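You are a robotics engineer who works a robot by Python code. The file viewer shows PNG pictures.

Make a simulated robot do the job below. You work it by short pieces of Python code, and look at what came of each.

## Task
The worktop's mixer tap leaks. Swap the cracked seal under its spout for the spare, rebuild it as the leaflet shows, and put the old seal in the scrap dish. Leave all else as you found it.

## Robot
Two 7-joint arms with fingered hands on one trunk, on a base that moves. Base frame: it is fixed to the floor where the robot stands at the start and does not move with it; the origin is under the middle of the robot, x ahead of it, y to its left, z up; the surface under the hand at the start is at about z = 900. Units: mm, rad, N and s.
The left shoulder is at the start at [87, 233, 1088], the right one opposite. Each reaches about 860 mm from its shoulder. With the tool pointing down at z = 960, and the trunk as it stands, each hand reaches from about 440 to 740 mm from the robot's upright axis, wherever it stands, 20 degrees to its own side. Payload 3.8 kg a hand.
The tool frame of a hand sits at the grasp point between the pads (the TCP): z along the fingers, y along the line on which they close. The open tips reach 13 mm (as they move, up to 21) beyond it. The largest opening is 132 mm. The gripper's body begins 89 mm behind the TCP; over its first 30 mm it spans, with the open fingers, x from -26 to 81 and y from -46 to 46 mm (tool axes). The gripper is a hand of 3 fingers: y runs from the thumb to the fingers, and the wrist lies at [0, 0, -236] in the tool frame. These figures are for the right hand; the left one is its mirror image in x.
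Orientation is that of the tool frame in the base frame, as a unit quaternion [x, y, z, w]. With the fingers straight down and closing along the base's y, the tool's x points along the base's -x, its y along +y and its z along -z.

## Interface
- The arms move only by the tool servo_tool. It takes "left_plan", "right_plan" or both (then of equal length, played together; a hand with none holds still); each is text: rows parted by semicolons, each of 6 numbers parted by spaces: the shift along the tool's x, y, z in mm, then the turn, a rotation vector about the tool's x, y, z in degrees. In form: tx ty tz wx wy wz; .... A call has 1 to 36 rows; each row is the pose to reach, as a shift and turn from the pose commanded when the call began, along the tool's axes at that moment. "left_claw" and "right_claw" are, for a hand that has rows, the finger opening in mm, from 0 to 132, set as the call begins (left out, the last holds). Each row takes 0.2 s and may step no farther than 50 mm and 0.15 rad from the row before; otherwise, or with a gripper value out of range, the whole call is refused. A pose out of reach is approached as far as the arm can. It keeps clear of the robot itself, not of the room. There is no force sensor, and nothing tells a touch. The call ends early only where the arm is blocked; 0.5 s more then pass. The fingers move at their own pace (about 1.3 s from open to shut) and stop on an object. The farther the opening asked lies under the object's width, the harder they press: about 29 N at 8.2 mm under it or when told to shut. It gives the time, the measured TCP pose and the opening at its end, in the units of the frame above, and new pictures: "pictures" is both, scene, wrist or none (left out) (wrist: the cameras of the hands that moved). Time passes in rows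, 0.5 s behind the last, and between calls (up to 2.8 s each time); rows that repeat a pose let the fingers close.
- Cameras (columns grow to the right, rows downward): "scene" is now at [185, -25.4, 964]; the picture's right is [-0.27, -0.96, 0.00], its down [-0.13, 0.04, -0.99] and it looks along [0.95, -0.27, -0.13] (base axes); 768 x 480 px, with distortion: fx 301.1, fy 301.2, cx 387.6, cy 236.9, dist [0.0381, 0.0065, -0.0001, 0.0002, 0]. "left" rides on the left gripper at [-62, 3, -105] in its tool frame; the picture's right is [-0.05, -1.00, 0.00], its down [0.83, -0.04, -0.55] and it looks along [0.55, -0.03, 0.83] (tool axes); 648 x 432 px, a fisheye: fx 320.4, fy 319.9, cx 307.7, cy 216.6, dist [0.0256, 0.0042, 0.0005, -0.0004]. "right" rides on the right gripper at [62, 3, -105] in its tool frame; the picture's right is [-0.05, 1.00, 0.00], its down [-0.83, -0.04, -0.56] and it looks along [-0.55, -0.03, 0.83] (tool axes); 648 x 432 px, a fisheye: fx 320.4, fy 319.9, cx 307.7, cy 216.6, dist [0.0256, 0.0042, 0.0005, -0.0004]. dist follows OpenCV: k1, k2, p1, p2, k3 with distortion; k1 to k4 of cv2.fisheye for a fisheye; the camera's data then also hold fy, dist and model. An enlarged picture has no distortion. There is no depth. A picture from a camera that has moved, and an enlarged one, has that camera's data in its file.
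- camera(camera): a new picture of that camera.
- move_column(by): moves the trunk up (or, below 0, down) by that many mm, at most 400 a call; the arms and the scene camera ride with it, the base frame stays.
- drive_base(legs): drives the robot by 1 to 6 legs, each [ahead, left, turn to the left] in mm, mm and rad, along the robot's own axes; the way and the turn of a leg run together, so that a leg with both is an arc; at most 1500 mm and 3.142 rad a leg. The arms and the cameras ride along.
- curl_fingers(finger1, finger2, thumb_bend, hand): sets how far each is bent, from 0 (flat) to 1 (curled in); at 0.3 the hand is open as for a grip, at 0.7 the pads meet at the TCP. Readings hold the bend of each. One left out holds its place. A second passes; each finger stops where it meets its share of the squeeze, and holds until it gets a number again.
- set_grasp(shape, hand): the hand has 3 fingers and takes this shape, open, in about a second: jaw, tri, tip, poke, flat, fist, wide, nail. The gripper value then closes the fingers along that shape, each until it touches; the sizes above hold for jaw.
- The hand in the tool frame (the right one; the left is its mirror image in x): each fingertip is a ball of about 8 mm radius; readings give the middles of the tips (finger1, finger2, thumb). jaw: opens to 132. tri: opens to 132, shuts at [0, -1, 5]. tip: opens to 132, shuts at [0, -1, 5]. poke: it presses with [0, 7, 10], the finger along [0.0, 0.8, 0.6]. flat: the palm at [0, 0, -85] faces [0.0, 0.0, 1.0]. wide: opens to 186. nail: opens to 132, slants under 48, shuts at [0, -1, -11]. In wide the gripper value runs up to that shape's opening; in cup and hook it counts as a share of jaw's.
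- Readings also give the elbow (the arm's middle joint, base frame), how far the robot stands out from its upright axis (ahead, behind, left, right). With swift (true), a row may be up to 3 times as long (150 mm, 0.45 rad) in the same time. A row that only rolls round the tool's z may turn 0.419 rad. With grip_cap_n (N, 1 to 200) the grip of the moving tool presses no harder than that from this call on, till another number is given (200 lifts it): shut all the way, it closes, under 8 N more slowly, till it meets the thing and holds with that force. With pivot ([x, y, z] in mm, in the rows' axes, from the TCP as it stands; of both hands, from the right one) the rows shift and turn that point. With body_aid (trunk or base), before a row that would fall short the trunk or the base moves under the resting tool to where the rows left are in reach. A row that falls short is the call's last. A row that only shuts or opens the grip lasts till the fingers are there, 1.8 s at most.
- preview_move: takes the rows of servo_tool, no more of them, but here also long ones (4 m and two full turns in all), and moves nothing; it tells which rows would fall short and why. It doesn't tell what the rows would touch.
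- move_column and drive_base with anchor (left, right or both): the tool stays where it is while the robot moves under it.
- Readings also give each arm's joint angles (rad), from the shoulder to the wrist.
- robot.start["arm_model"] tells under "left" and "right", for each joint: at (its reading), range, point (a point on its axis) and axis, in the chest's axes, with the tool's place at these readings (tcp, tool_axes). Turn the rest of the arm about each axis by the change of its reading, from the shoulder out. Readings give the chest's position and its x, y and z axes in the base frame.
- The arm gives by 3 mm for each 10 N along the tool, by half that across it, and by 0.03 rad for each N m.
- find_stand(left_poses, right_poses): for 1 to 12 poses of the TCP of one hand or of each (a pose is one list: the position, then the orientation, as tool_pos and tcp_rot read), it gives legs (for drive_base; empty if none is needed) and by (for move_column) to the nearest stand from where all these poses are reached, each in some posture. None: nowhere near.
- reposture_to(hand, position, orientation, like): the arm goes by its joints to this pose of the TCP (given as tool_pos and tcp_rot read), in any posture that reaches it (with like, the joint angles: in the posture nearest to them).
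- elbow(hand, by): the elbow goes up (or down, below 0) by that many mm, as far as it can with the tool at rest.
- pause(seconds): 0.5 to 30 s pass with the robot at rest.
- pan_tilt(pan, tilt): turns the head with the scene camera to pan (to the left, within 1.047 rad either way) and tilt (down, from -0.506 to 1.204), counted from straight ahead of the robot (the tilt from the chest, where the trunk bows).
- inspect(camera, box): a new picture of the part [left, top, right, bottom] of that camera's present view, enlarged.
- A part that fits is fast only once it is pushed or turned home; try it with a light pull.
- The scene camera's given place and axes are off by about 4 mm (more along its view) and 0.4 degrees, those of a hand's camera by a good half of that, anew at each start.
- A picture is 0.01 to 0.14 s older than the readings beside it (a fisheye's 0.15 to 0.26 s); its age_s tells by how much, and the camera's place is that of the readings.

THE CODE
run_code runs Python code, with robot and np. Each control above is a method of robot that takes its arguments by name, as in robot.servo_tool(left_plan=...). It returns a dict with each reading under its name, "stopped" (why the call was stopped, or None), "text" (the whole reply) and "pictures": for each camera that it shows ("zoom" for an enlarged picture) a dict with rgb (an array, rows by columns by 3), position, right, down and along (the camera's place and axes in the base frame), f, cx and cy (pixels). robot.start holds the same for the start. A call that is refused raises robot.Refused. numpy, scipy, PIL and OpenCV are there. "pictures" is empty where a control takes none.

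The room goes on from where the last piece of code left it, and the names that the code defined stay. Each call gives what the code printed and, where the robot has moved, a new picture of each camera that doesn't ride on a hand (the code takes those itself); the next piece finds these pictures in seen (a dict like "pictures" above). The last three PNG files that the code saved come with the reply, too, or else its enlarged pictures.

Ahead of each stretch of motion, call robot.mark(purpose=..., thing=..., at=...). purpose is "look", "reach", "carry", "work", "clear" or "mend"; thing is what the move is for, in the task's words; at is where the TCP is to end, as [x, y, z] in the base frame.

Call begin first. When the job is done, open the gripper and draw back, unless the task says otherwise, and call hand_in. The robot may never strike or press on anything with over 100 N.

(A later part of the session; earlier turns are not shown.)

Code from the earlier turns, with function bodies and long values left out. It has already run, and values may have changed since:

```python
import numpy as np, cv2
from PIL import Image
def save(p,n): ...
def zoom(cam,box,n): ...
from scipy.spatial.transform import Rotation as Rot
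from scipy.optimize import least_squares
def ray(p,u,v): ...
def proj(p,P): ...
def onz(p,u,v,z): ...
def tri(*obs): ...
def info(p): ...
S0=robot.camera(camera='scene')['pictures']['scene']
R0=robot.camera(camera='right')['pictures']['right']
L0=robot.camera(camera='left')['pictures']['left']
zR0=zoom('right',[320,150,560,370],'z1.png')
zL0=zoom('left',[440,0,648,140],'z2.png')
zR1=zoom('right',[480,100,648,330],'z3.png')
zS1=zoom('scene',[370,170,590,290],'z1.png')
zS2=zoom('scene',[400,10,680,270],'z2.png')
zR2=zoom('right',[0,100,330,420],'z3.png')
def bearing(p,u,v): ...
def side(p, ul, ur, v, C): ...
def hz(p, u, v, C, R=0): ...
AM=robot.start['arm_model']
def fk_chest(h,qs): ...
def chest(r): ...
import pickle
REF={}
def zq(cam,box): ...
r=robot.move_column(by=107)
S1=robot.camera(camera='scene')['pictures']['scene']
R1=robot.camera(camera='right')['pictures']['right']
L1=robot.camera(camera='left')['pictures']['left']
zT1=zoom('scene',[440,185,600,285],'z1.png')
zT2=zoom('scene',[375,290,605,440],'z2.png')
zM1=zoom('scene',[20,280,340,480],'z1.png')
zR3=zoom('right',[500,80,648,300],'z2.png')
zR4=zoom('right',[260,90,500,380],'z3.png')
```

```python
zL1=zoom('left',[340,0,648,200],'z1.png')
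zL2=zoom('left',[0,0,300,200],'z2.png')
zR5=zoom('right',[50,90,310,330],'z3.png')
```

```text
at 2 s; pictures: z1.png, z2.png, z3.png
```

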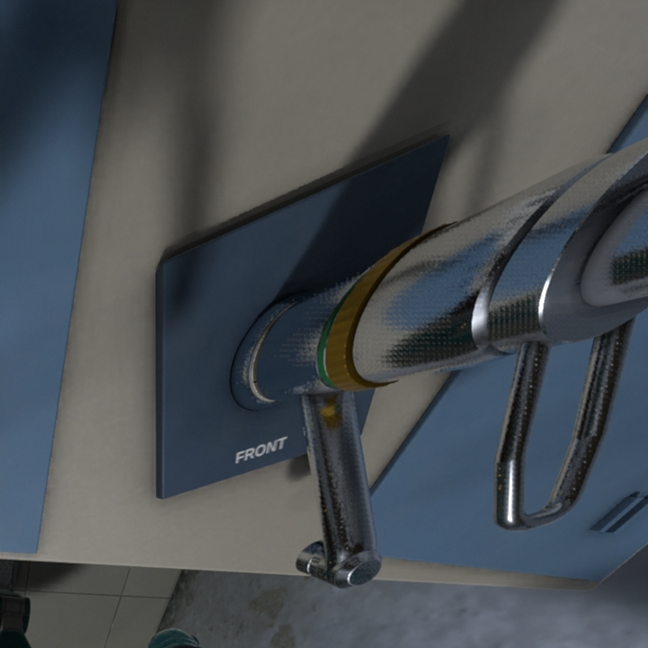

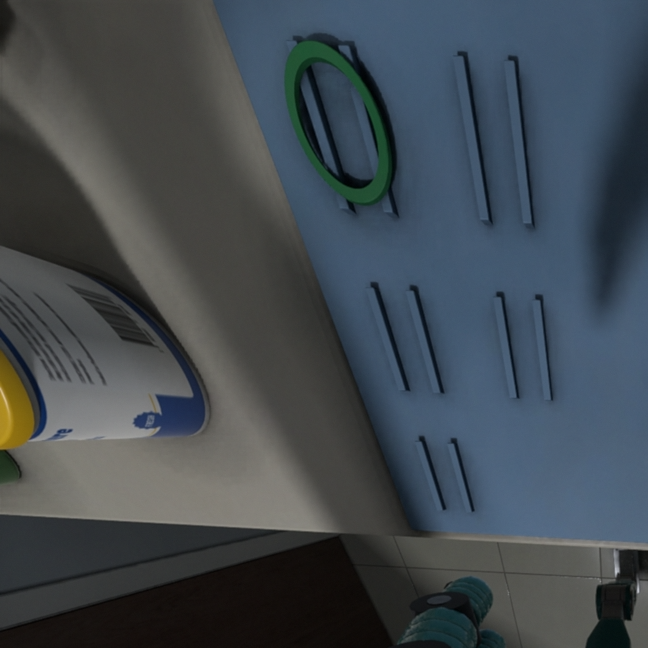

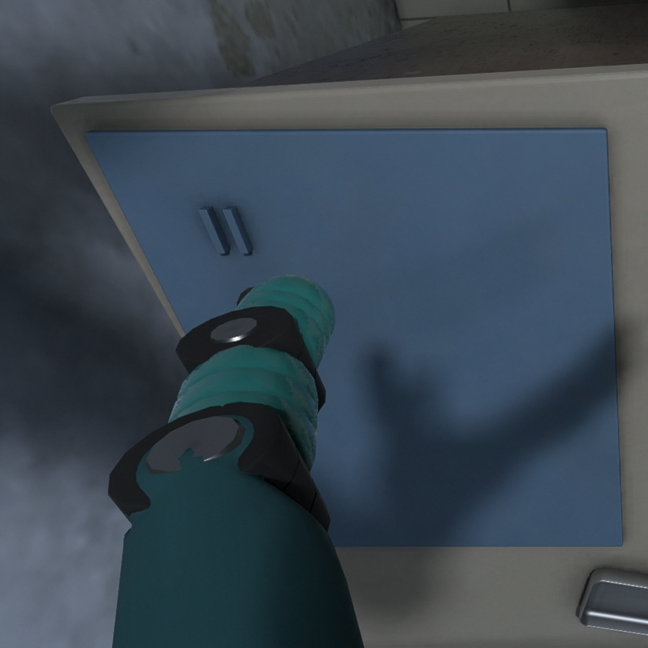

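```python
OBS={
'NL':[('s',0,zS1,411,309),('l',0,zL0,189,573),('s',1,zT2,389,409),('r',1,zR4,444,121),('l',1,zL1,163,497)],
'FL':[('s',0,zS1,46,247),('l',0,zL0,237,155),('s',1,zT2,54,184),('l',1,zL1,163,264)],
'NR':[('s',0,zS1,715,256),('r',0,zR0,42,211),('s',1,zT2,659,219),('r',1,zR4,202,208)],
'FR':[('r',0,zR0,128,405),('r',1,zR4,268,361),('l',1,zL1,448,135)],
'F':[('l',0,zL0,312,521),('s',1,zT2,477,301),('l',1,zL1,236,462)],
'T':[('l',0,zL0,400,480),('s',1,zT2,528,249),('l',1,zL1,287,436),('r',0,zR0,173,215),('r',1,zR4,296,203)],
'a1':[('s',0,REF['rails'],106,284),('s',1,zM1,207,402),('l',1,zL2,513,398),('r',0,zR1,537,311),('r',1,zR3,305,317)],
'a2':[('s',0,REF['rails'],379,270),('s',1,zM1,312,382),('l',1,zL2,547,400),('r',0,zR1,488,315),('r',1,zR3,265,319)],
'b1':[('s',0,REF['rails'],436,180),('s',1,zM1,328,237),('l',1,zL2,484,221),('r',0,zR1,425,431),('r',1,zR3,233,424)],
'b2':[('s',0,REF['rails'],627,174),('s',1,zM1,402,227),('l',1,zL2,526,225),('r',0,zR1,379,433),('r',1,zR3,197,425)],
'ring':[('s',0,REF['spare'],358,208),('s',1,zM1,149,221),('l',1,zL2,338,122),('r',0,zR1,526,461),('r',1,zR3,322,452)],
'matFL':[('s',1,zM1,206,116),('r',0,zR1,430,576),('r',1,zR3,268,569)],
'matNR':[('s',0,S0,373,292),('l',0,L0,376,141),('r',0,zR1,312,112),('r',1,zR3,100,152),('l',1,zL1,37,553)],
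'rmNL':[('s',1,S1,727,420),('r',0,zR2,587,125),('r',1,zR5,606,129),('r',1,zR4,117,68)],
'rmFL':[('r',0,zR2,603,413),('r',1,zR5,622,545),('r',1,zR4,133,475)],
'rmNR':[('r',0,zR2,157,128),('r',1,zR5,88,132)],
'peg':[('s',0,REF['peg'],352,119),('s',1,zM1,635,38)],
}
def adj(p,e):
    B=np.stack([p['right'],p['down'],p['along']],1); q=dict(p)
    q['position']=np.array(p['position'])+B@e[:3]; B2=B@Rot.from_rotvec(e[3:]).as_matrix()
    q['right'],q['down'],q['along']=B2.T; return q
names=list(OBS); X0=np.array([tri(*[(o[2],o[3],o[4]) for o in OBS[n]])[0] for n in names])
cams=['s','l','r']; views=[(c,i) for c in cams for i in (0,1)]
def unpack(x):
    E={c:x[6*i:6*i+6] for i,c in enumerate(cams)}; V={v:x[18+6*i:24+6*i] for i,v in enumerate(views)}; return E,V,x[54:].reshape(-1,3)
def res(x):
    E,V,X=unpack(x); o=[]
    for n,P in zip(names,X):
        for c,i,p,u,v in OBS[n]: o+=list((proj(adj(p,E[c]+V[(c,i)]),P)[0]-[u,v])/1.5)
    for c in cams:
        s=(2.5,2.5,4,.005,.005,.005) if c=='s' else (1.5,1.5,2.2,.003,.003,.003); o+=list(E[c]/s)
    for v in views: o+=list(V[v]/(.5,.5,.5,.0015,.0015,.0015))
    I={n:X[i] for i,n in enumerate(names)}
    for grp in (['NL','FL','NR','FR','F','T'],['a1','a2','b1','b2'],['matFL','matNR','rmNL','rmFL','rmNR']):
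        z=np.array([I[n][2] for n in grp]); o+=list((z-z.mean())/0.4)
    return np.array(o)
sol=least_squares(res,np.r_[np.zeros(54),X0.ravel()],loss='soft_l1',x_scale='jac')
E,V,X=unpack(sol.x); print(E); print(V)
for n,P in zip(names,X): print(n,P.round(1),[ (proj(adj(p,E[c]+V[(c,i)]),P)[0]-[u,v]).round(0).tolist() for c,i,p,u,v in OBS[n]])
print('plate centre',X[:4].mean(0))
```

```text
{'s': array([ 0.3382,  3.0757, 10.0318, -0.0068,  0.0009,  0.0005]), 'l': array([-0.3839,  0.4791,  3.4208, -0.0032, -0.0016, -0.0015]), 'r': array([-0.0657,  1.5692, -2.1008,  0.0025, -0.0003,  0.0011])}
{('s', 0): array([ 0.0207,  0.0889,  0.094 , -0.0001,  0.0005, -0.0009]), ('s', 1): array([-0.0073, -0.0099, -0.0344, -0.0003, -0.0004,  0.0009]), ('l', 0): array([ 0.213 , -0.1436, -0.2797,  0.0006,  0.0012, -0.0003]), ('l', 1): array([-0.2695,  0.2038,  0.4628, -0.0015, -0.0024, -0.0001]), ('r', 0): array([-0.0711,  1.3391,  0.3686, -0.001 , -0.0006,  0.0008]), ('r', 1): array([ 0.0636, -0.4845, -0.5676,  0.0025,  0.0005, -0.0004])}
NL [ 408.1 -173.5  915. ] [[0.0, -0.0], [-0.0, 0.0], [-1.0, -1.0], [-1.0, -2.0], [-0.0, 1.0]]
FL [ 544.8 -121.3  915.2] [[-2.0, -0.0], [1.0, 1.0], [0.0, -0.0], [0.0, -0.0]]
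NR [ 462.2 -320.5  915.2] [[0.0, 1.0], [1.0, 15.0], [2.0, -0.0], [1.0, 1.0]]
FR [ 600.6 -268.6  915.2] [[-1.0, 1.0], [1.0, 1.0], [0.0, 1.0]]
F [ 439.1 -225.8  915.6] [[-1.0, -4.0], [1.0, 1.0], [-1.0, -1.0]]
T [ 457.9 -259.5  915.9] [[1.0, -2.0], [-2.0, 1.0], [-1.0, 1.0], [-2.0, -1.0], [-1.0, -3.0]]
a1 [460.7 112.2 914. ] [[0.0, 1.0], [-0.0, -0.0], [-0.0, -1.0], [4.0, 1.0], [1.0, -1.0]]
a2 [460.7  84.1 914.3] [[-0.0, 0.0], [1.0, -0.0], [0.0, -0.0], [-1.0, -1.0], [-1.0, -1.0]]
b1 [549.9 112.2 914. ] [[-0.0, -0.0], [0.0, 1.0], [0.0, -0.0], [-0.0, -0.0], [1.0, 0.0]]
b2 [549.7  84.1 914. ] [[-1.0, -0.0], [1.0, 0.0], [2.0, -0.0], [0.0, -1.0], [-0.0, 1.0]]
ring [577.7 189.4 918.5] [[1.0, 0.0], [-2.0, -1.0], [-3.0, 6.0], [-0.0, 1.0], [-0.0, 1.0]]
matFL [726.4 241.8 907.8] [[-1.0, 0.0], [-2.0, -0.0], [-1.0, -0.0]]
matNR [350.  -64.9 907.3] [[1.0, -1.0], [-0.0, 1.0], [0.0, 1.0], [0.0, -0.0], [-1.0, 0.0]]
rmNL [ 369.1 -371.   907.6] [[-0.0, 0.0], [-0.0, 0.0], [0.0, 0.0], [-0.0, -1.0]]
rmFL [ 743.6 -388.3  907.6] [[0.0, -0.0], [0.0, 0.0], [-0.0, 0.0]]
rmNR [ 354.8 -676.4  907.6] [[1.0, 0.0], [-1.0, -0.0]]
peg [668.5 -11.  952.2] [[0.0, -0.0], [-0.0, 0.0]]
plate centre [ 503.9111 -220.9818  915.146 ]
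at 2 s; pictures: none, as the robot has not moved
```

```python
EC={'scene':E['s'],'left':E['l'],'right':E['r']}
print('wall foot',onz(R1,183,5,0),onz(R1,189,58,0),onz(zR5,398,15,0),onz(zR5,403,40,0))
print('top corner',onz(zR5,55,108,902),'edge',onz(zR5,600,75,902),onz(zR3,200,125,902))
print('back wall',onz(zR4,200,577,902))
print('dish',[onz(adj(zR4,EC['right']),u,v,925).round() for u,v in [(103,498),(208,514),(190,567),(88,548)]])
print('dish',tri((adj(zR4,EC['right']),204,514),(adj(zT1,EC['scene']),0,440)))
print('small rails',[onz(adj(zR5,EC['right']),u,v,914).round(1) for u,v in [(203,209),(220,254),(227,209),(245,254)]])
print('bracket',tri((adj(S0,EC['scene']),457,35),(adj(S1,EC['scene']),457,93)))
o,d=ray(S1,470,8); print(o,d)
save(L1,'l.png')
zoom('scene',[380,0,600,140],'z1.png')
zoom('scene',[400,240,528,320],'z2.png');
```

```text
wall foot [ 136.4713 -813.2096    0.    ] [ 351.1804 -818.015     0.    ] [ 365.7563 -811.384     0.    ] [ 407.6637 -813.5405    0.    ]
top corner [ 344.0499 -690.9824  902.    ] edge [ 342.499  -372.4557  902.    ] [340.8861 -11.5111 902.    ]
back wall [ 933.7727 -325.7499  902.    ]
dish [array([ 756., -417.,  925.]), array([ 785., -319.,  925.]), array([ 875., -338.,  925.]), array([ 835., -440.,  925.])]
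dish (array([ 809.3271, -319.1348,  913.0916]), [4.81, 4.81])
small rails [array([ 404.1, -625.2,  914. ]), array([ 434.5, -628.2,  914. ]), array([ 404.8, -610.3,  914. ]), array([ 435.3, -611.9,  914. ])]
bracket (array([ 944.7101, -419.9432, 1352.963 ]), [0.77, 0.77])
[ 199.7  -25.4 1103.5] [ 0.7671 -0.4335  0.4729]
at 2 s; pictures: l.png, z1.png, z2.png
```

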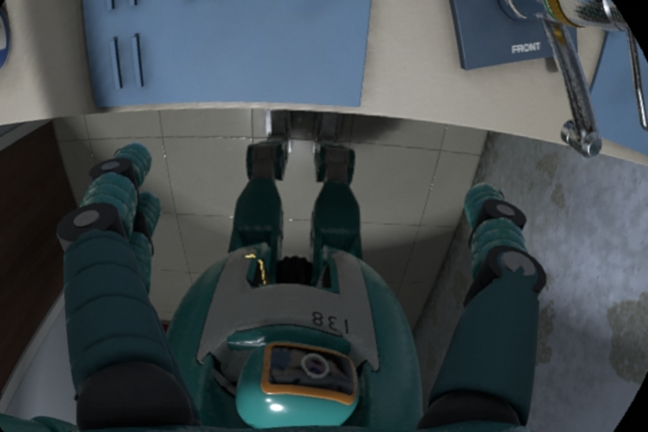

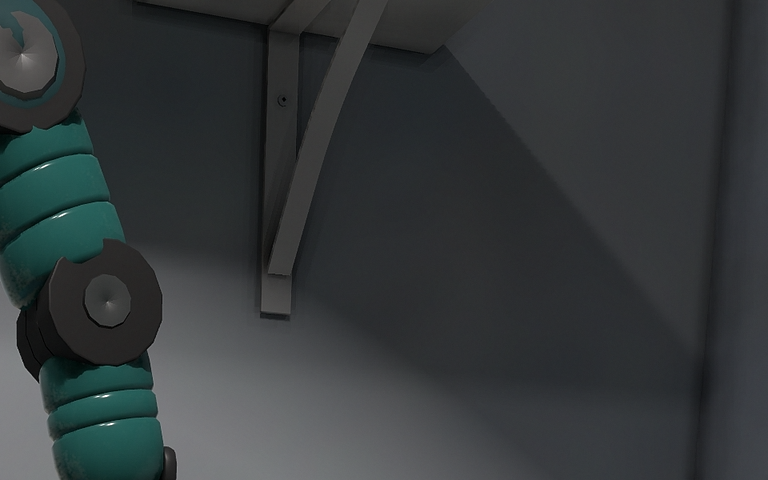

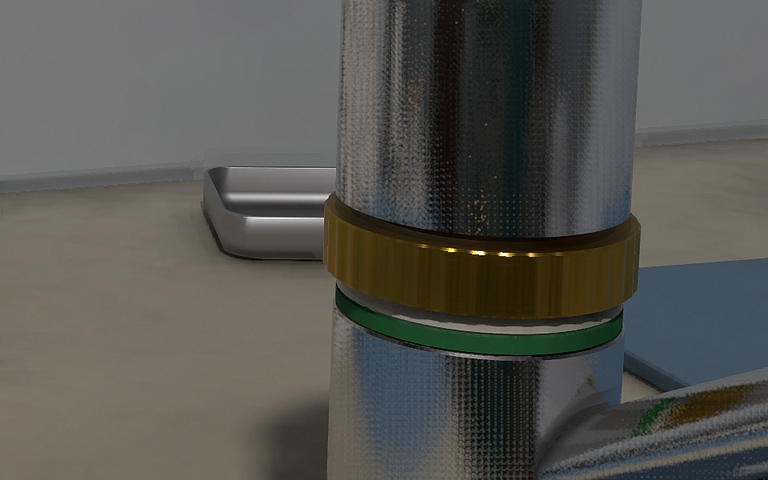

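```python
za=zoom('right',[250,0,480,100],'z1.png')
zb=zoom('left',[220,90,380,250],'z2.png')
for u,v in [(275,10),(280,50),(440,10),(440,50),(200,62),(520,55)]: print((u,v),onz(R1,u,v,0).round())
for u,v in [(290,112),(290,138),(265,160)]: print((u,v),onz(L1,u,v,0).round(),onz(L1,u,v,200).round(),onz(L1,u,v,400).round())
```

```text
(275, 10) [ 207. -464.    0.]
(280, 50) [ 363. -457.    0.]
(440, 10) [202. 160.   0.]
(440, 50) [363. 167.   0.]
(200, 62) [ 374. -775.    0.]
(520, 55) [344. 549.   0.]
(290, 112) [93. 44.  0.] [149.  36. 200.] [204.  27. 400.]
(290, 138) [-17.  41.   0.] [ 56.  33. 200.] [129.  25. 400.]
(265, 160) [-121.  144.    0.] [-31. 119. 200.] [ 58.  95. 400.]
at 2 s; pictures: z1.png, z2.png
```

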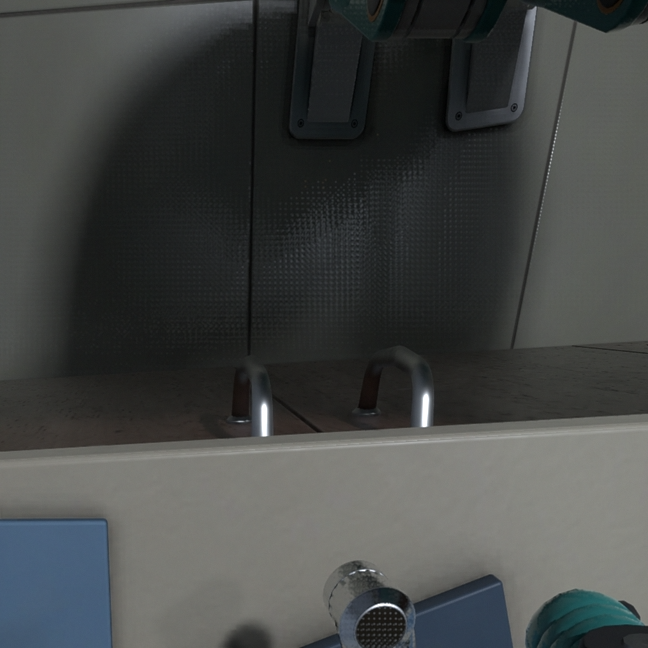

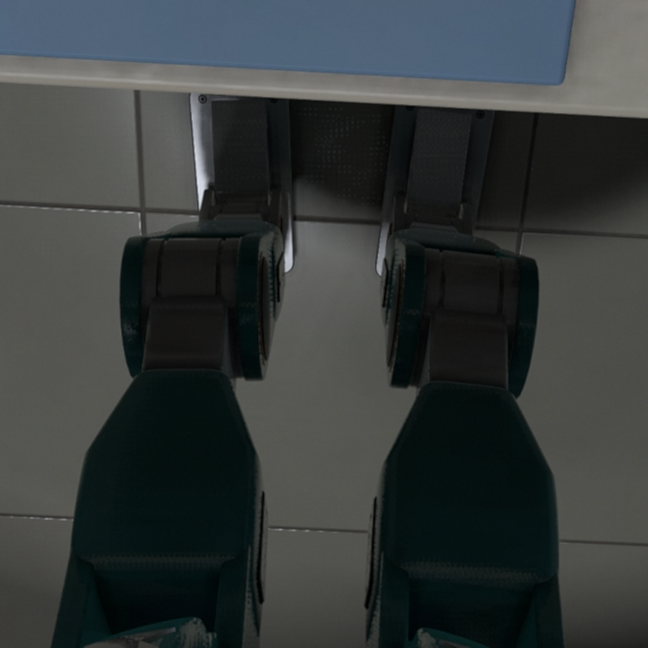

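```python
def Rdown(yaw,tilt=0,tdir=0):
    # yaw: turn about base z from the start orientation; tilt: fingers lean toward base direction tdir
    R=Rot.from_euler('z',yaw,degrees=True).as_matrix()@np.diag([-1.,1,-1])
    if tilt:
        d=np.array([np.cos(np.radians(tdir)),np.sin(np.radians(tdir)),0]); R=Rot.from_rotvec(np.cross([0,0,-1],d)*np.radians(tilt)).as_matrix()@R
    return R
def ik(h,P,R,cp,cR,q0,w=0.5):
    rg=np.array(AM[h]['range']); mid=rg.mean(1); half=(rg[:,1]-rg[:,0])/2
    Pc=cR.T@(np.array(P,float)-cp); Rc=cR.T@R
    def f(q):
        p,Rq,_=fk_chest(h,q); return np.r_[p-Pc,200*Rot.from_matrix(Rq@Rc.T).as_rotvec(),w*((q-mid)/half)**3]
    s=least_squares(f,np.clip(q0,rg[:,0]+1e-3,rg[:,1]-1e-3),bounds=(rg[:,0],rg[:,1]))
    return s.x,np.linalg.norm(s.fun[:6]),cp+cR@fk_chest(h,s.x)[2][3]
rr=r
cp,cR=chest(rr); cp2=cp+[110,-100,0]
for h,P,R in [('right',[504,-221,1170],Rdown(20)),('right',[504,-221,1100],Rdown(20)),('right',[504,-221,1010],Rdown(20)),('right',[504,-221,938],Rdown(20)),('right',[420,-619,920],Rdown(0)),('right',[420,-450,920],Rdown(0)),('right',[620,-450,920],Rdown(0)),('right',[620,-600,920],Rdown(0)),('right',[815,-378,925],Rdown(0,18)),
   ('left',[504,-221,1090],Rdown(20)),('left',[504,-221,1090],Rdown(-70)),('left',[504,-221,938],Rdown(-70)),('left',[668,-11,1000],Rdown(20)),('left',[578,189,920],Rdown(0)),('left',[489,98,920],Rdown(0))]:
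    q,e,el=ik(h,P,R,cp2,cR,rr[h+'_joint angles']); print(h,P,q.round(2),round(e,1),el.round())
```

```text
right [504, -221, 1170] [-0.91  2.57  1.57  1.8   2.15 -1.48 -0.86] 39.8 [ 303. -518. 1367.]
right [504, -221, 1100] [-1.06  2.57  1.57  1.9   2.03 -1.36 -0.81] 37.8 [ 317. -526. 1341.]
right [504, -221, 1010] [-1.15  2.57  1.43  2.01  1.89 -1.14 -0.77] 44.8 [ 325. -532. 1320.]
right [504, -221, 938] [-1.15  2.57  1.23  2.08  1.78 -0.9  -0.74] 61.5 [ 325. -535. 1315.]
right [420, -619, 920] [-0.27  1.76  0.14  1.87  1.69 -1.28 -1.32] 0.0 [ 135. -661. 1238.]
right [420, -450, 920] [-0.74  2.27  0.51  2.18  1.8  -0.88 -0.79] 0.0 [ 234. -594. 1340.]
right [620, -450, 920] [-1.15  2.57  0.9   1.49  2.1  -0.92 -1.17] 31.2 [ 324. -540. 1307.]
right [620, -600, 920] [-1.15  2.57  0.61  1.17  2.45 -0.92 -1.67] 25.7 [ 322. -546. 1301.]
right [815, -378, 925] [-1.15  2.57  0.94  1.51  1.79 -0.44 -0.92] 141.0 [ 325. -539. 1308.]
left [504, -221, 1090] [ 2.19  0.35 -1.56  1.32 -1.02  1.43  0.13] 0.0 [ 416.   64. 1352.]
left [504, -221, 1090] [ 2.19  0.35 -1.55  1.33 -1.03  1.44 -1.43] 0.0 [ 417.   64. 1350.]
left [504, -221, 938] [ 1.92  0.26 -1.61  1.4  -1.31  1.27 -1.32] 0.0 [ 447.   61. 1255.]
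left [668, -11, 1000] [ 1.87  0.65 -1.64  1.15 -1.21  1.41 -0.4 ] 0.0 [ 447.  187. 1275.]
left [578, 189, 920] [ 1.54  1.25 -1.53  1.73 -1.46  1.29 -0.78] 0.0 [ 355.  371. 1237.]
left [489, 98, 920] [ 1.59  1.2  -1.55  2.11 -1.56  1.27 -0.33] 0.0 [ 368.  357. 1244.]
at 2 s; pictures: none, as the robot has not moved
```

```python
q0=[2.0,0.6,1.3,1.6,1.2,-1.4,0]
for h,P,R in [('right',[504,-221,1170],Rdown(20)),('right',[504,-221,1170],Rdown(110)),('right',[504,-221,1170],Rdown(-70)),('right',[504,-221,1100],Rdown(20)),('right',[504,-221,1010],Rdown(20)),('right',[504,-221,938],Rdown(20)),('right',[420,-619,920],Rdown(0)),('right',[420,-450,920],Rdown(0)),('right',[620,-450,920],Rdown(0)),('right',[620,-600,920],Rdown(0)),('right',[815,-378,925],Rdown(0,18))]:
    q,e,el=ik(h,P,R,cp2,cR,q0); print(h,P,q.round(2),round(e,1),el.round())
print(robot.preview_move(right_plan='-50 225 -10 0 0 -20')['text'])
```

```text
right [504, -221, 1170] [ 2.16  1.06 -1.48  1.79  2.13 -1.61 -0.75] 0.0 [ 365. -485. 1378.]
right [504, -221, 1170] [ 2.11  1.06 -1.41  1.79  2.1  -1.65 -2.3 ] 0.0 [ 372. -486. 1367.]
right [504, -221, 1170] [ 2.16  1.06 -1.48  1.79  2.13 -1.61  0.82] 0.0 [ 365. -484. 1378.]
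right [504, -221, 1100] [ 2.03  1.06 -1.49  1.91  2.01 -1.5  -0.68] 0.0 [ 381. -493. 1345.]
right [504, -221, 1010] [ 1.85  1.02 -1.52  1.99  1.82 -1.38 -0.61] 0.0 [ 400. -497. 1297.]
right [504, -221, 938] [ 1.69  0.97 -1.54  2.    1.65 -1.31 -0.56] 0.0 [ 414. -496. 1250.]
right [420, -619, 920] [-0.27  1.76  0.14  1.87  1.69 -1.28 -1.32] 0.0 [ 135. -661. 1238.]
right [420, -450, 920] [ 0.94  1.69 -0.98  2.29  1.56 -1.3  -0.7 ] 0.0 [ 212. -650. 1236.]
right [620, -450, 920] [ 1.44  1.23 -1.42  1.48  1.68 -1.35 -1.03] 0.0 [ 355. -575. 1217.]
right [620, -600, 920] [ 1.31  1.33 -1.31  1.15  1.72 -1.39 -1.47] 0.0 [ 325. -600. 1206.]
right [815, -378, 925] [ 1.47  0.64 -1.12  0.61  1.36 -1.23 -1.31] 0.0 [ 447. -423. 1164.]
right hand would fall short: row 1 (row 1: joint 2 at its end (1 is at the shoulder); short by 68.0 mm and 0.105 rad; another posture of the arm reaches the last pose; with body_aid the robot looks for a place from which the rows are in reach)
right fingertips at the last pose, as now bent (base frame): [[356.0, -57.0, 1167.0], [379.0, -48.0, 1167.0], [419.0, -193.0, 1168.0]]
at 2 s; pictures: scene
```

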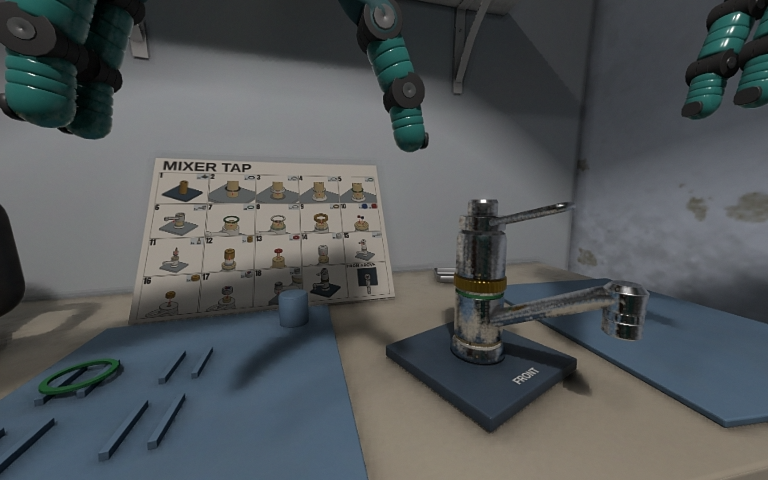

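```python
from scipy.spatial.transform import Slerp
LAST={'r':rr}; LOG=[]
def meas(h,r=None):
    r=r or LAST['r']; return np.array(r[h+'_tool_pos'],float),Rot.from_quat(r[h+'_tcp_rot']).as_matrix()
CMD={h:(meas(h)[0],Rdown(0)) for h in ('left','right')}
def yawof(R): return np.degrees(np.arctan2(-R[0,1],R[1,1]))
def tiltof(R): return np.array([R[0,2],R[1,2]])
def rep(r,hs=('left','right')):
    LAST['r']=r
    s='t=%.1f stopped=%s chest=%s'%(r['t'],r['stopped'],r['chest position'])
    for h in hs:
        p,R=meas(h,r); s+='\n %s p=%s d=%s yaw=%.1f lean=%s open=%s tips=%s q=%s'%(h,p.round(1).tolist(),(p-CMD[h][0]).round(1).tolist(),yawof(R),tiltof(R).round(3).tolist(),r[h+'_opening'],r[h+'_fingertips'],np.round(r[h+'_joint angles'],2).tolist())
    print(s)
def path(h,wps,step=35,rstep=0.12,blend=25,ease=True):
    """poses along a rounded polyline from the commanded pose through wps [(P,R)]"""
    P=[CMD[h][0]]+[np.array(w[0],float) for w in wps]; Rs=[CMD[h][1]]+[w[1] for w in wps]
    ang=[Rot.from_matrix(Rs[i].T@Rs[i+1]).magnitude() for i in range(len(P)-1)]
    L=np.array([max(np.linalg.norm(P[i+1]-P[i])/step,ang[i]/rstep,1e-6) for i in range(len(P)-1)]); s=np.r_[0,np.cumsum(L)]
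    sl=Slerp(s,Rot.from_matrix(np.array(Rs))); P=np.array(P)
    def at(t):
        w=min(blend/step,t,s[-1]-t); tt=np.clip(t+np.linspace(-w,w,9),0,s[-1])
        return np.array([np.interp(tt,s,P[:,k]).mean() for k in range(3)]),sl(np.clip(t,0,s[-1])).as_matrix()
    T=s[-1]
    if ease and T>1.5:
        n=int(np.ceil(T+1.2)); v=np.ones(n); v[0]=0.55; v[-1]=0.35
        if n>3: v[-2]=0.8
    else: n=max(1,int(np.ceil(T-1e-6))); v=np.ones(n)
    return [at(t) for t in np.minimum(np.cumsum(v)/v.sum()*T,T)]
def rows(h,poses):
    p0,R0=CMD[h]
    return '; '.join(' '.join('%.3f'%x for x in np.r_[R0.T@(p-p0),np.degrees(Rot.from_matrix(R0.T@R).as_rotvec())]) for p,R in poses)
def run(plans,claw={},quiet=False,**kw):
    n=max(len(v) for v in plans.values()); a={}
    for h,ps in plans.items():
        ps=list(ps)+[ps[-1]]*(n-len(ps)); a[h+'_plan']=rows(h,ps)
    for h,c in claw.items(): a[h+'_claw']=c
    r=robot.servo_tool(**a,**kw)
    for h,ps in plans.items(): CMD[h]=(np.array(ps[-1][0],float),ps[-1][1])
    LAST['r']=r
    if not quiet or r['stopped']: rep(r,list(plans))
    if r['stopped'] or 'short' in r['text']: print(r['text']); raise RuntimeError('stopped')
    return r
def go(h,wps,claw=None,step=35,rstep=0.12,blend=25,**kw):
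    return run({h:path(h,wps,step,rstep,blend)},{} if claw is None else {h:claw},**kw)
def snap(c):
    p=robot.camera(camera=c)['pictures'][c]
    if c!='scene': LOG.append((c,meas(c),info(p)))
    return p
snap('left');snap('right')
robot.mark(purpose='reach',thing='mixer tap',at=[435,30,1080])
go('left',[([435,30,1080],Rdown(68,20,248))])
snap('left')
robot.mark(purpose='reach',thing='mixer tap',at=[455,-446,1160])
r=robot.drive_base(legs=[[110,-100,0]]); print(r['text']); LAST['r']=r
```

```text
t=4.6 stopped=None chest=[-17.1, -0.7, 1184.4]
 left p=[434.3, 30.0, 1080.4] d=[-0.7, 0.0, 0.4] yaw=68.2 lean=[-0.126, -0.313] open=131.9 tips=[[-11.2, 74.3, 4.4], [11.7, 74.1, 5.0], [-0.2, -75.1, 4.0]] q=[1.71, 0.86, -1.18, 1.62, -1.15, 1.46, 0.77]
t: 6.8
left_tool_pos: [544.1, -71.5, 1082.4]
left_tcp_rot: [-0.55, 0.817, -0.097, -0.143]
left_opening: 131.9
left_shape: jaw
left_bend: [0.3, 0.3, 0.3]
left_fingertips: [[-11.2, 74.3, 4.4], [11.7, 74.1, 5.0], [-0.2, -75.1, 4.0]]
left_joint angles: [1.71, 0.859, -1.176, 1.627, -1.147, 1.461, 0.771]
left_elbow: [427.5, 259.6, 1258.7]
right_tool_pos: [453.0, -447.9, 1161.7]
right_tcp_rot: [0.001, 1.0, -0.002, 0.0]
right_opening: 132.0
right_shape: jaw
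right_bend: [0.3, 0.3, 0.3]
right_fingertips: [[11.4, 74.3, 5.2], [-11.6, 74.6, 4.7], [-0.2, -74.7, 3.9]]
right_joint angles: [-0.112, 2.332, 0.464, 1.857, 2.32, -1.491, -1.077]
right_elbow: [183.2, -566.3, 1402.6]
trunk travel left (down, up): [-482.0, 0.0]
robot x, y, heading: [110.6, -98.9, -0.003]
stands out: [517.0, 280.0, 427.0, 547.0]
chest position: [92.1, -100.7, 1183.1]
chest axes: [[0.9928, -0.0014, -0.1201], [0.0014, 1.0, -0.0003], [0.1201, 0.0001, 0.9928]]
head pan, tilt: [-0.274, 0.131]
at 7 s; pictures: scene
```

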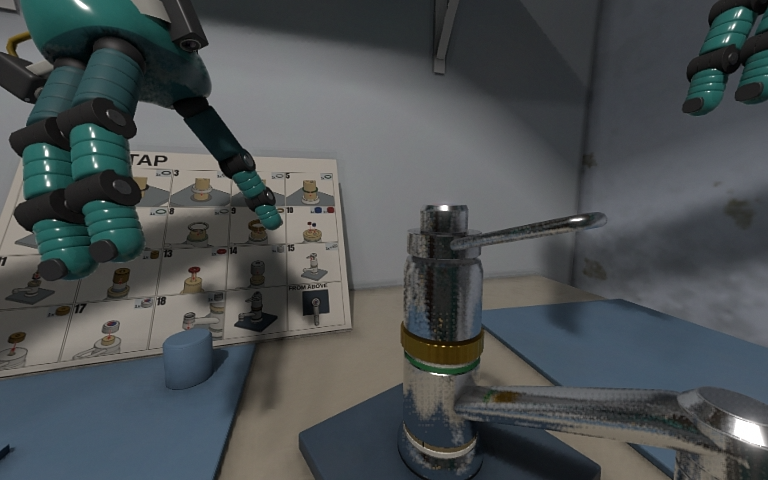

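```python
S2=seen['scene']
robot.mark(purpose='look',thing='mixer tap',at=[453,-448,1161])
r=robot.pan_tilt(pan=-0.55,tilt=0.38); LAST['r']=r
S3=snap('scene'); print(info(S3)); rep(r)
L3=snap('left'); R3=snap('right'); save(L3,'l.png')
cp,cR=chest(r)
qa=np.array(r['right_joint angles'])
qb,e,el=ik('right',[504,-221,1165],Rdown(20.6),cp,cR,[2.16,1.06,-1.48,1.79,2.13,-1.61,-0.75]); print(qb,e)
for t in np.linspace(0,1,11):
    p,R,pts=fk_chest('right',qa+(qb-qa)*t); print((cp+cR@p).round(),(cR@R)[:,2].round(2),(cp+cR@pts[3]).round())
for c,(p,R),i in LOG:
    B=np.stack([i['right'],i['down'],i['along']],1); print(c,R.T@(i['position']-p),Rot.from_matrix(R.T@B).as_rotvec())
```

```text
{'position': array([ 299.5, -150.1, 1081.2]), 'right': array([-0.5218, -0.8531,  0.    ]), 'down': array([-0.3164,  0.1935, -0.9287]), 'along': array([ 0.7922, -0.4846, -0.3709]), 'f': 301.1, 'cx': 387.6, 'cy': 236.9, 'fy': 301.2, 'dist': array([ 0.0381,  0.0065, -0.0001,  0.0002,  0.    ]), 'model': 'radial', 'age_s': 0.026}
t=7.9 stopped=None chest=[93.1, -102.0, 1183.5]
 left p=[544.6, -71.9, 1082.1] d=[109.6, -101.9, 2.1] yaw=67.9 lean=[-0.127, -0.316] open=131.9 tips=[[-11.2, 74.3, 4.4], [11.7, 74.1, 5.0], [-0.2, -75.1, 4.0]] q=[1.71, 0.86, -1.18, 1.63, -1.15, 1.46, 0.77]
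 right p=[453.5, -448.4, 1161.3] d=[108.4, -102.1, 1.5] yaw=-0.1 lean=[-0.0, -0.004] open=132.0 tips=[[11.4, 74.3, 5.2], [-11.6, 74.6, 4.7], [-0.2, -74.7, 3.9]] q=[-0.11, 2.33, 0.46, 1.86, 2.32, -1.49, -1.08]
[ 2.1494  1.0576 -1.4833  1.7956  2.1244 -1.6032 -0.7545] 0.0007150789385712563
[ 453. -450. 1162.] [-0. -0. -1.] [ 181. -570. 1403.]
[ 451. -479. 1171.] [ 0.07  0.09 -0.99] [ 154. -599. 1377.]
[ 453. -492. 1167.] [ 0.12  0.2  -0.97] [ 144. -624. 1343.]
[ 462. -487. 1157.] [ 0.13  0.31 -0.94] [ 152. -641. 1308.]
[ 476. -465. 1146.] [ 0.12  0.4  -0.91] [ 176. -650. 1277.]
[ 492. -428. 1139.] [ 0.07  0.46 -0.89] [ 213. -647. 1257.]
[ 505. -381. 1137.] [ 0.01  0.47 -0.88] [ 257. -634. 1252.]
[ 512. -331. 1140.] [-0.05  0.43 -0.9 ] [ 300. -610. 1263.]
[ 512. -284. 1146.] [-0.08  0.33 -0.94] [ 337. -575. 1289.]
[ 508. -246. 1154.] [-0.07  0.18 -0.98] [ 360. -533. 1329.]
[ 504. -221. 1165.] [ 0.  0. -1.] [ 366. -485. 1376.]
left [ -62.0898    2.8504 -103.8744] [-0.452   0.4735 -1.5704]
right [  61.8227    1.9659 -105.5673] [-0.4545 -0.4743  1.5716]
left [ -61.345     4.1106 -105.2008] [-0.4541  0.478  -1.5703]
left [ -60.7868    3.8112 -103.2648] [-0.4505  0.4789 -1.57  ]
right [  61.0073    3.362  -104.0145] [-0.4533 -0.4767  1.5717]
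at 8 s; pictures: scene, l.png
```

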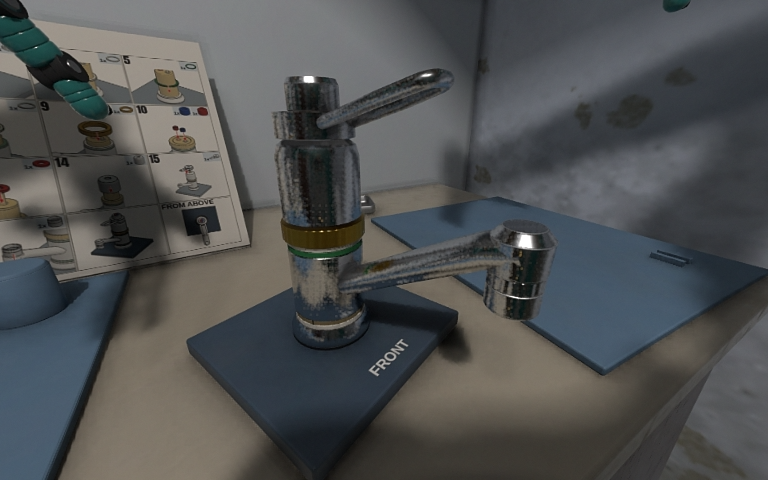

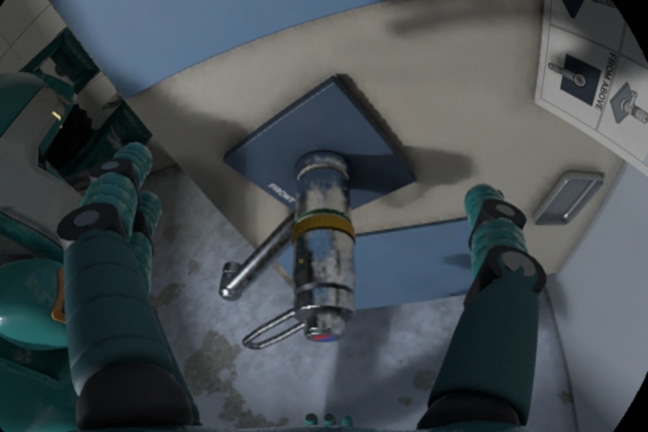

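```python
CMD['left']=(CMD['left'][0]+[109.3,-101.3,1.2],CMD['left'][1]); CMD['right']=(np.array([453.3,-448.2,1161.3]),Rdown(0))
FULL={}
def zat(cam,pts,fresh=True,margin=4):
    """enlarged picture holding the 3D points pts; raw camera data, with 'cam' name"""
    if fresh or cam not in FULL: FULL[cam]=snap(cam)
    p=FULL[cam]; uv=proj(adj(p,EC[cam]),pts); H,W=p['rgb'].shape[:2]
    lo=np.floor(uv.min(0)-margin); hi=np.ceil(uv.max(0)+margin)
    box=[int(max(0,lo[0])),int(max(0,lo[1])),int(min(W,hi[0])),int(min(H,hi[1]))]
    z=robot.inspect(camera=cam,box=box)['pictures']['zoom']; z=dict(z); z['cam']=cam; return z
def cal(p): return adj(p,EC[p['cam']])
def warp(p,O,ex,ey,xr,yr,s,grid=10,gain=1.0):
    """image on the plane O+x*ex+y*ey; x to the right, y up; s px per mm"""
    xs=np.arange(xr[0],xr[1],1/s); ys=np.arange(yr[1],yr[0],-1/s); Xg,Yg=np.meshgrid(xs,ys)
    P=np.array(O,float)+Xg[...,None]*np.array(ex)+Yg[...,None]*np.array(ey)
    uv=proj(p,P.reshape(-1,3)).reshape(Xg.shape+(2,)).astype(np.float32)
    im=cv2.remap(p['rgb'],uv[...,0],uv[...,1],cv2.INTER_CUBIC)
    im=(255*(im/255.)**(1/gain)).astype(np.uint8); raw=im.copy()
    if grid:
        for x in np.arange(np.ceil(xr[0]/grid)*grid,xr[1],grid):
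            u=int(round((x-xr[0])*s)); cv2.line(im,(u,0),(u,8),(255,255,0)); cv2.line(im,(u,im.shape[0]-8),(u,im.shape[0]),(255,255,0)); cv2.putText(im,'%g'%x,(u-10,20),0,0.35,(255,255,0))
        for y in np.arange(np.ceil(yr[0]/grid)*grid,yr[1],grid):
            v=int(round((yr[1]-y)*s)); cv2.line(im,(0,v),(8,v),(255,255,0)); cv2.line(im,(im.shape[1]-8,v),(im.shape[1],v),(255,255,0)); cv2.putText(im,'%g'%y,(10,v+4),0,0.35,(255,255,0))
    return dict(im=im,raw=raw,O=np.array(O,float),ex=np.array(ex,float),ey=np.array(ey,float),xr=xr,yr=yr,s=s,p=p)
def wpt(w,u,v): return w['O']+(w['xr'][0]+u/w['s'])*w['ex']+(w['yr'][1]-v/w['s'])*w['ey']
def wpx(w,P):
    P=np.atleast_2d(np.array(P,float)); o=np.array(w['p']['position']); n=np.cross(w['ex'],w['ey']); d=P-o
    Q=o+d*(((w['O']-o)@n)/(d@n))[:,None]-w['O']
    return np.stack([(Q@w['ex']-w['xr'][0])*w['s'],(w['yr'][1]-Q@w['ey'])*w['s']],1)
def circ(c,R,n=72):
    a=np.linspace(0,2*np.pi,n,endpoint=False); return np.array(c,float)+R*np.stack([np.cos(a),np.sin(a),0*a],1)
def dots(w,P,col=(255,0,255)):
    for u,v in wpx(w,P): cv2.circle(w['im'],(int(round(u*16)),int(round(v*16))),12,col,-1,cv2.LINE_AA,4)
def sideview(cam,C,z0,z1,hw=40,s=7,p=None,gain=1.4):
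    if p is None:
        FULL[cam]=snap(cam); o=cal(dict(FULL[cam],cam=cam))['position']
    else: o=cal(p)['position']
    d=np.r_[np.array(C[:2])-o[:2],0]; d/=np.linalg.norm(d); ex=np.array([d[1],-d[0],0]); O=np.array([C[0],C[1],0.])
    if p is None: p=zat(cam,[O+a*ex+[0,0,z] for a in(-hw,hw) for z in (z0,z1)],fresh=False,margin=2)
    w=warp(cal(p),O,ex,[0,0,1],(-hw,hw),(z0,z1),s,gain=gain); w['src']=p; return w
def topview(cam,C,hw=40,s=8,p=None,gain=1.3):
    C=np.array(C,float)
    if p is None: p=zat(cam,[C+[a,b,0] for a in(-hw,hw) for b in(-hw,hw)],margin=2)
    w=warp(cal(p),C,[0,-1,0],[1,0,0],(-hw,hw),(-hw,hw),s,gain=gain); w['src']=p; return w
def show(n,*ws):
    ims=[w['im'] if isinstance(w,dict) else w for w in ws]; H=max(i.shape[0] for i in ims)
    Image.fromarray(np.hstack([np.pad(i,((0,H-i.shape[0]),(0,4),(0,0))) for i in ims])).save(n)
C=np.array([504.,-221.])
A1=sideview('scene',C,1030,1115); B1=sideview('left',C,1030,1115); show('a.png',A1,B1)
A2=sideview('scene',C,965,1040); B2=sideview('left',C,965,1040); show('b.png',A2,B2)
A3=sideview('scene',C,885,970); B3=sideview('left',C,885,970); show('c.png',A3,B3)
print(A1['ex'],B1['ex'],A1['p']['position'],B1['p']['position'])
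```

```text
[-0.3181 -0.948   0.    ] [-0.9575  0.2885  0.    ] [ 306.2976 -154.6547 1074.6228] [ 574.3145   12.3644 1156.864 ]
at 8 s; pictures: a.png, b.png, c.png
```

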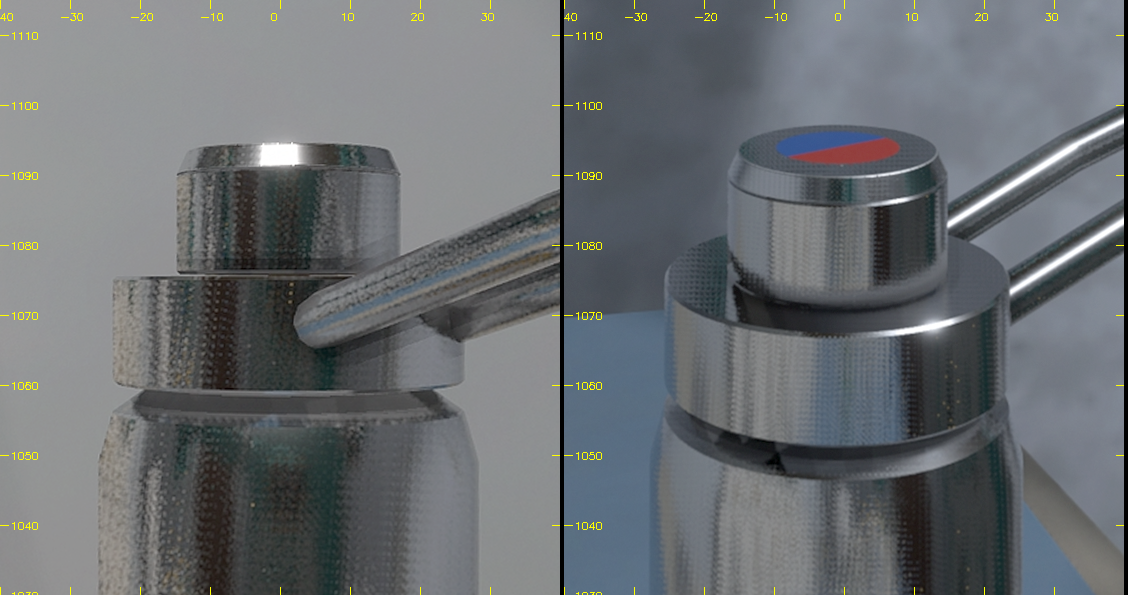

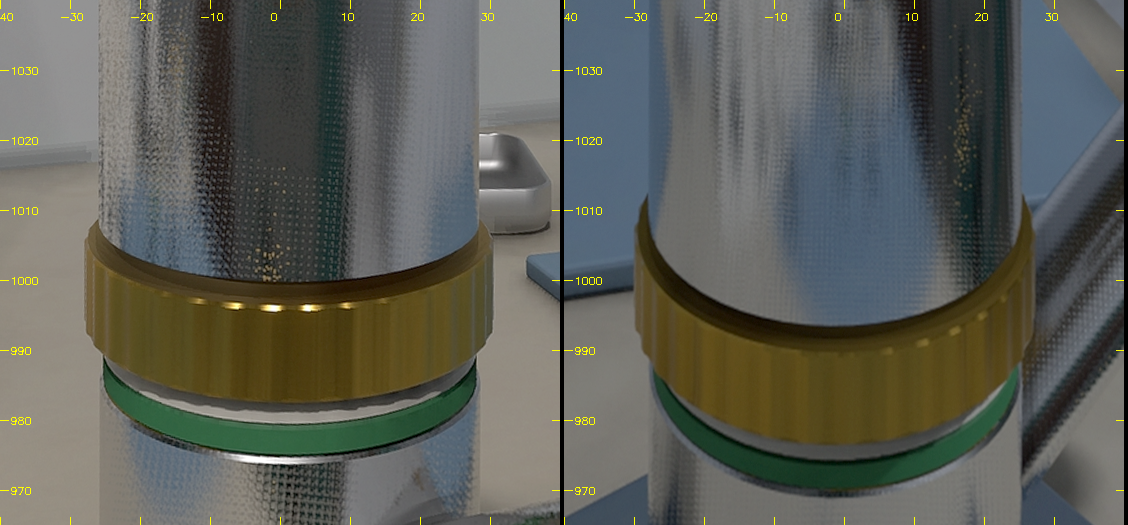

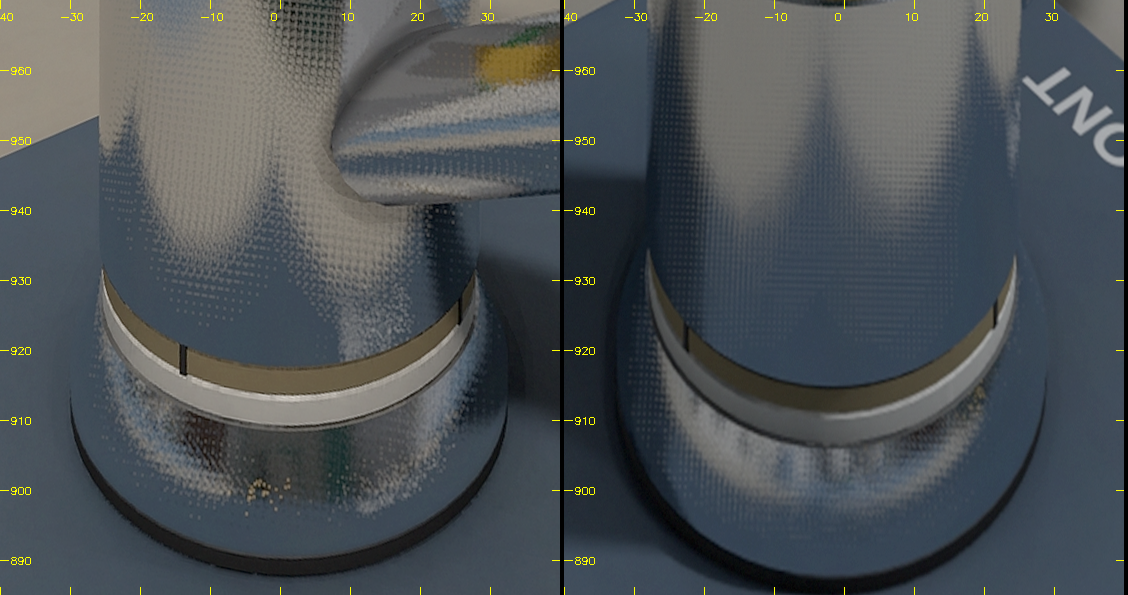

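```python
for k,w in dict(A1=A1,A2=A2,A3=A3,B1=B1,B2=B2,B3=B3).items(): REF[k]=w['src']
REF.update(S3=S3,L3=L3,R3=R3,S2=S2)
C=np.array([504.9,-222.5]); YAW=20.6
P=np.r_[C,1150.]
robot.mark(purpose='reach',thing='cap of the tap',at=P.tolist())
r=robot.reposture_to(hand='right',position=P.tolist(),orientation=Rot.from_matrix(Rdown(YAW)).as_quat().tolist(),like=qb.tolist())
CMD['right']=(P,Rdown(YAW)); rep(r,['right']); print(r['right_elbow'])
R4=snap('right'); 
def flip(p): return p['rgb'][::-1,::-1]
Image.fromarray(flip(R4)).save('r.png')
T1=topview('right',[*C,1093.4],hw=35,s=9); dots(T1,circ([*C,1093.4],13.5)); dots(T1,circ([*C,1076],25)); show('a.png',T1)
```

```text
t=15.1 stopped=None chest=[93.3, -102.1, 1183.1]
 right p=[504.0, -223.5, 1149.9] d=[-0.9, -1.0, -0.1] yaw=20.7 lean=[-0.0, 0.002] open=132.0 tips=[[11.4, 74.3, 5.2], [-11.6, 74.6, 4.7], [-0.2, -74.7, 3.9]] q=[2.07, 1.06, -1.41, 1.83, 2.07, -1.62, -0.73]
[375.7, -489.6, 1360.3]
at 15 s; pictures: scene, r.png, a.png
```

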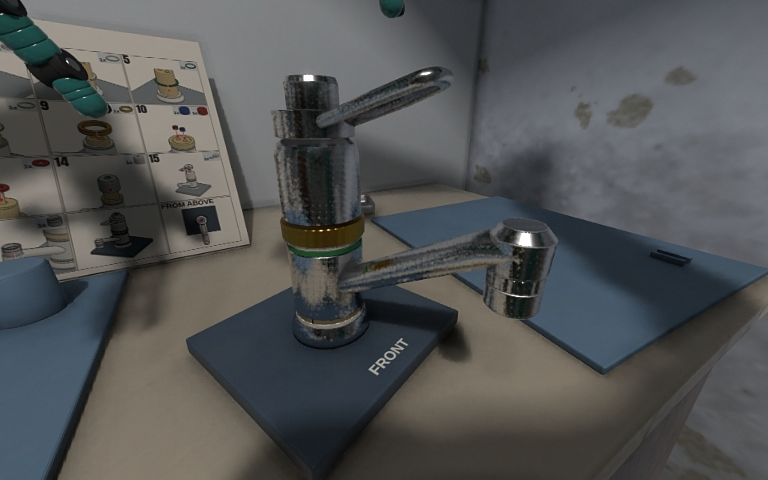

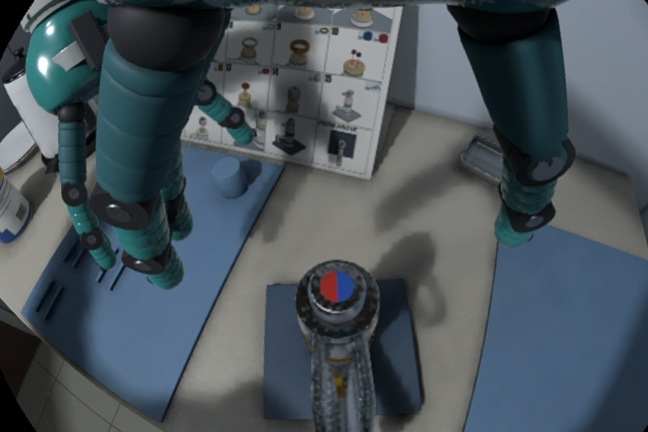

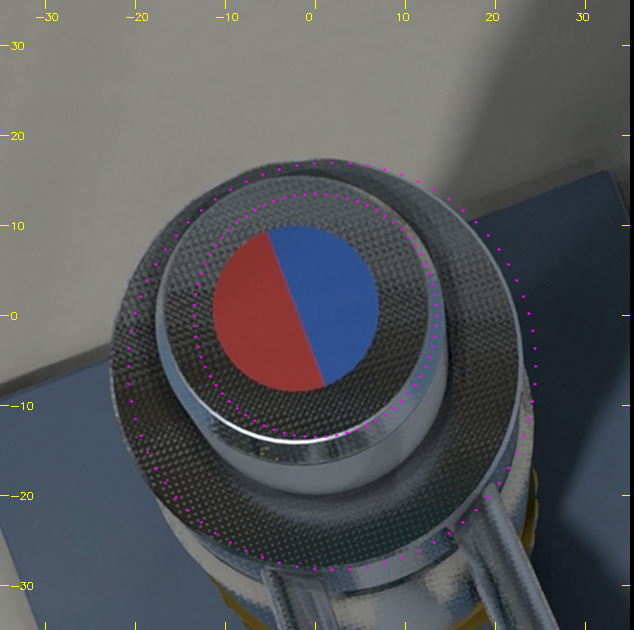

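```python
PC={n:X[names.index(n)] for n in names}
def patches(cam,pts,hw=8,s=12):
    out={}
    for n,P in pts.items():
        try:
            FULL[cam]=snap(cam); uv=proj(adj(FULL[cam],EC[cam]),P)[0]; H,W=FULL[cam]['rgb'].shape[:2]
            if not(5<uv[0]<W-5 and 5<uv[1]<H-5): continue
            w=topview(cam,P,hw=hw,s=s,gain=1.6); w['im']=w['raw'].copy(); cv2.putText(w['im'],cam[0]+' '+n,(3,12),0,0.4,(255,255,0)); dots(w,[P]); out[n]=w
        except Exception as e: print(n,e)
    return out
sel={n:PC[n] for n in ['NL','FL','NR','FR','F','T']}
PS=patches('scene',sel); PL=patches('left',sel); PR=patches('right',sel)
def sheet(n,rowsl,keys):
    blank=np.zeros_like(next(iter(rowsl[0].values()))['im'])
    Image.fromarray(np.vstack([np.hstack([np.pad((d[k]['im'] if k in d else blank),((0,8),(0,8),(0,0))) for k in keys]) for d in rowsl])).save(n)
sheet('a.png',[PS,PL,PR],list(sel))
```

```text
at 15 s; pictures: a.png
```

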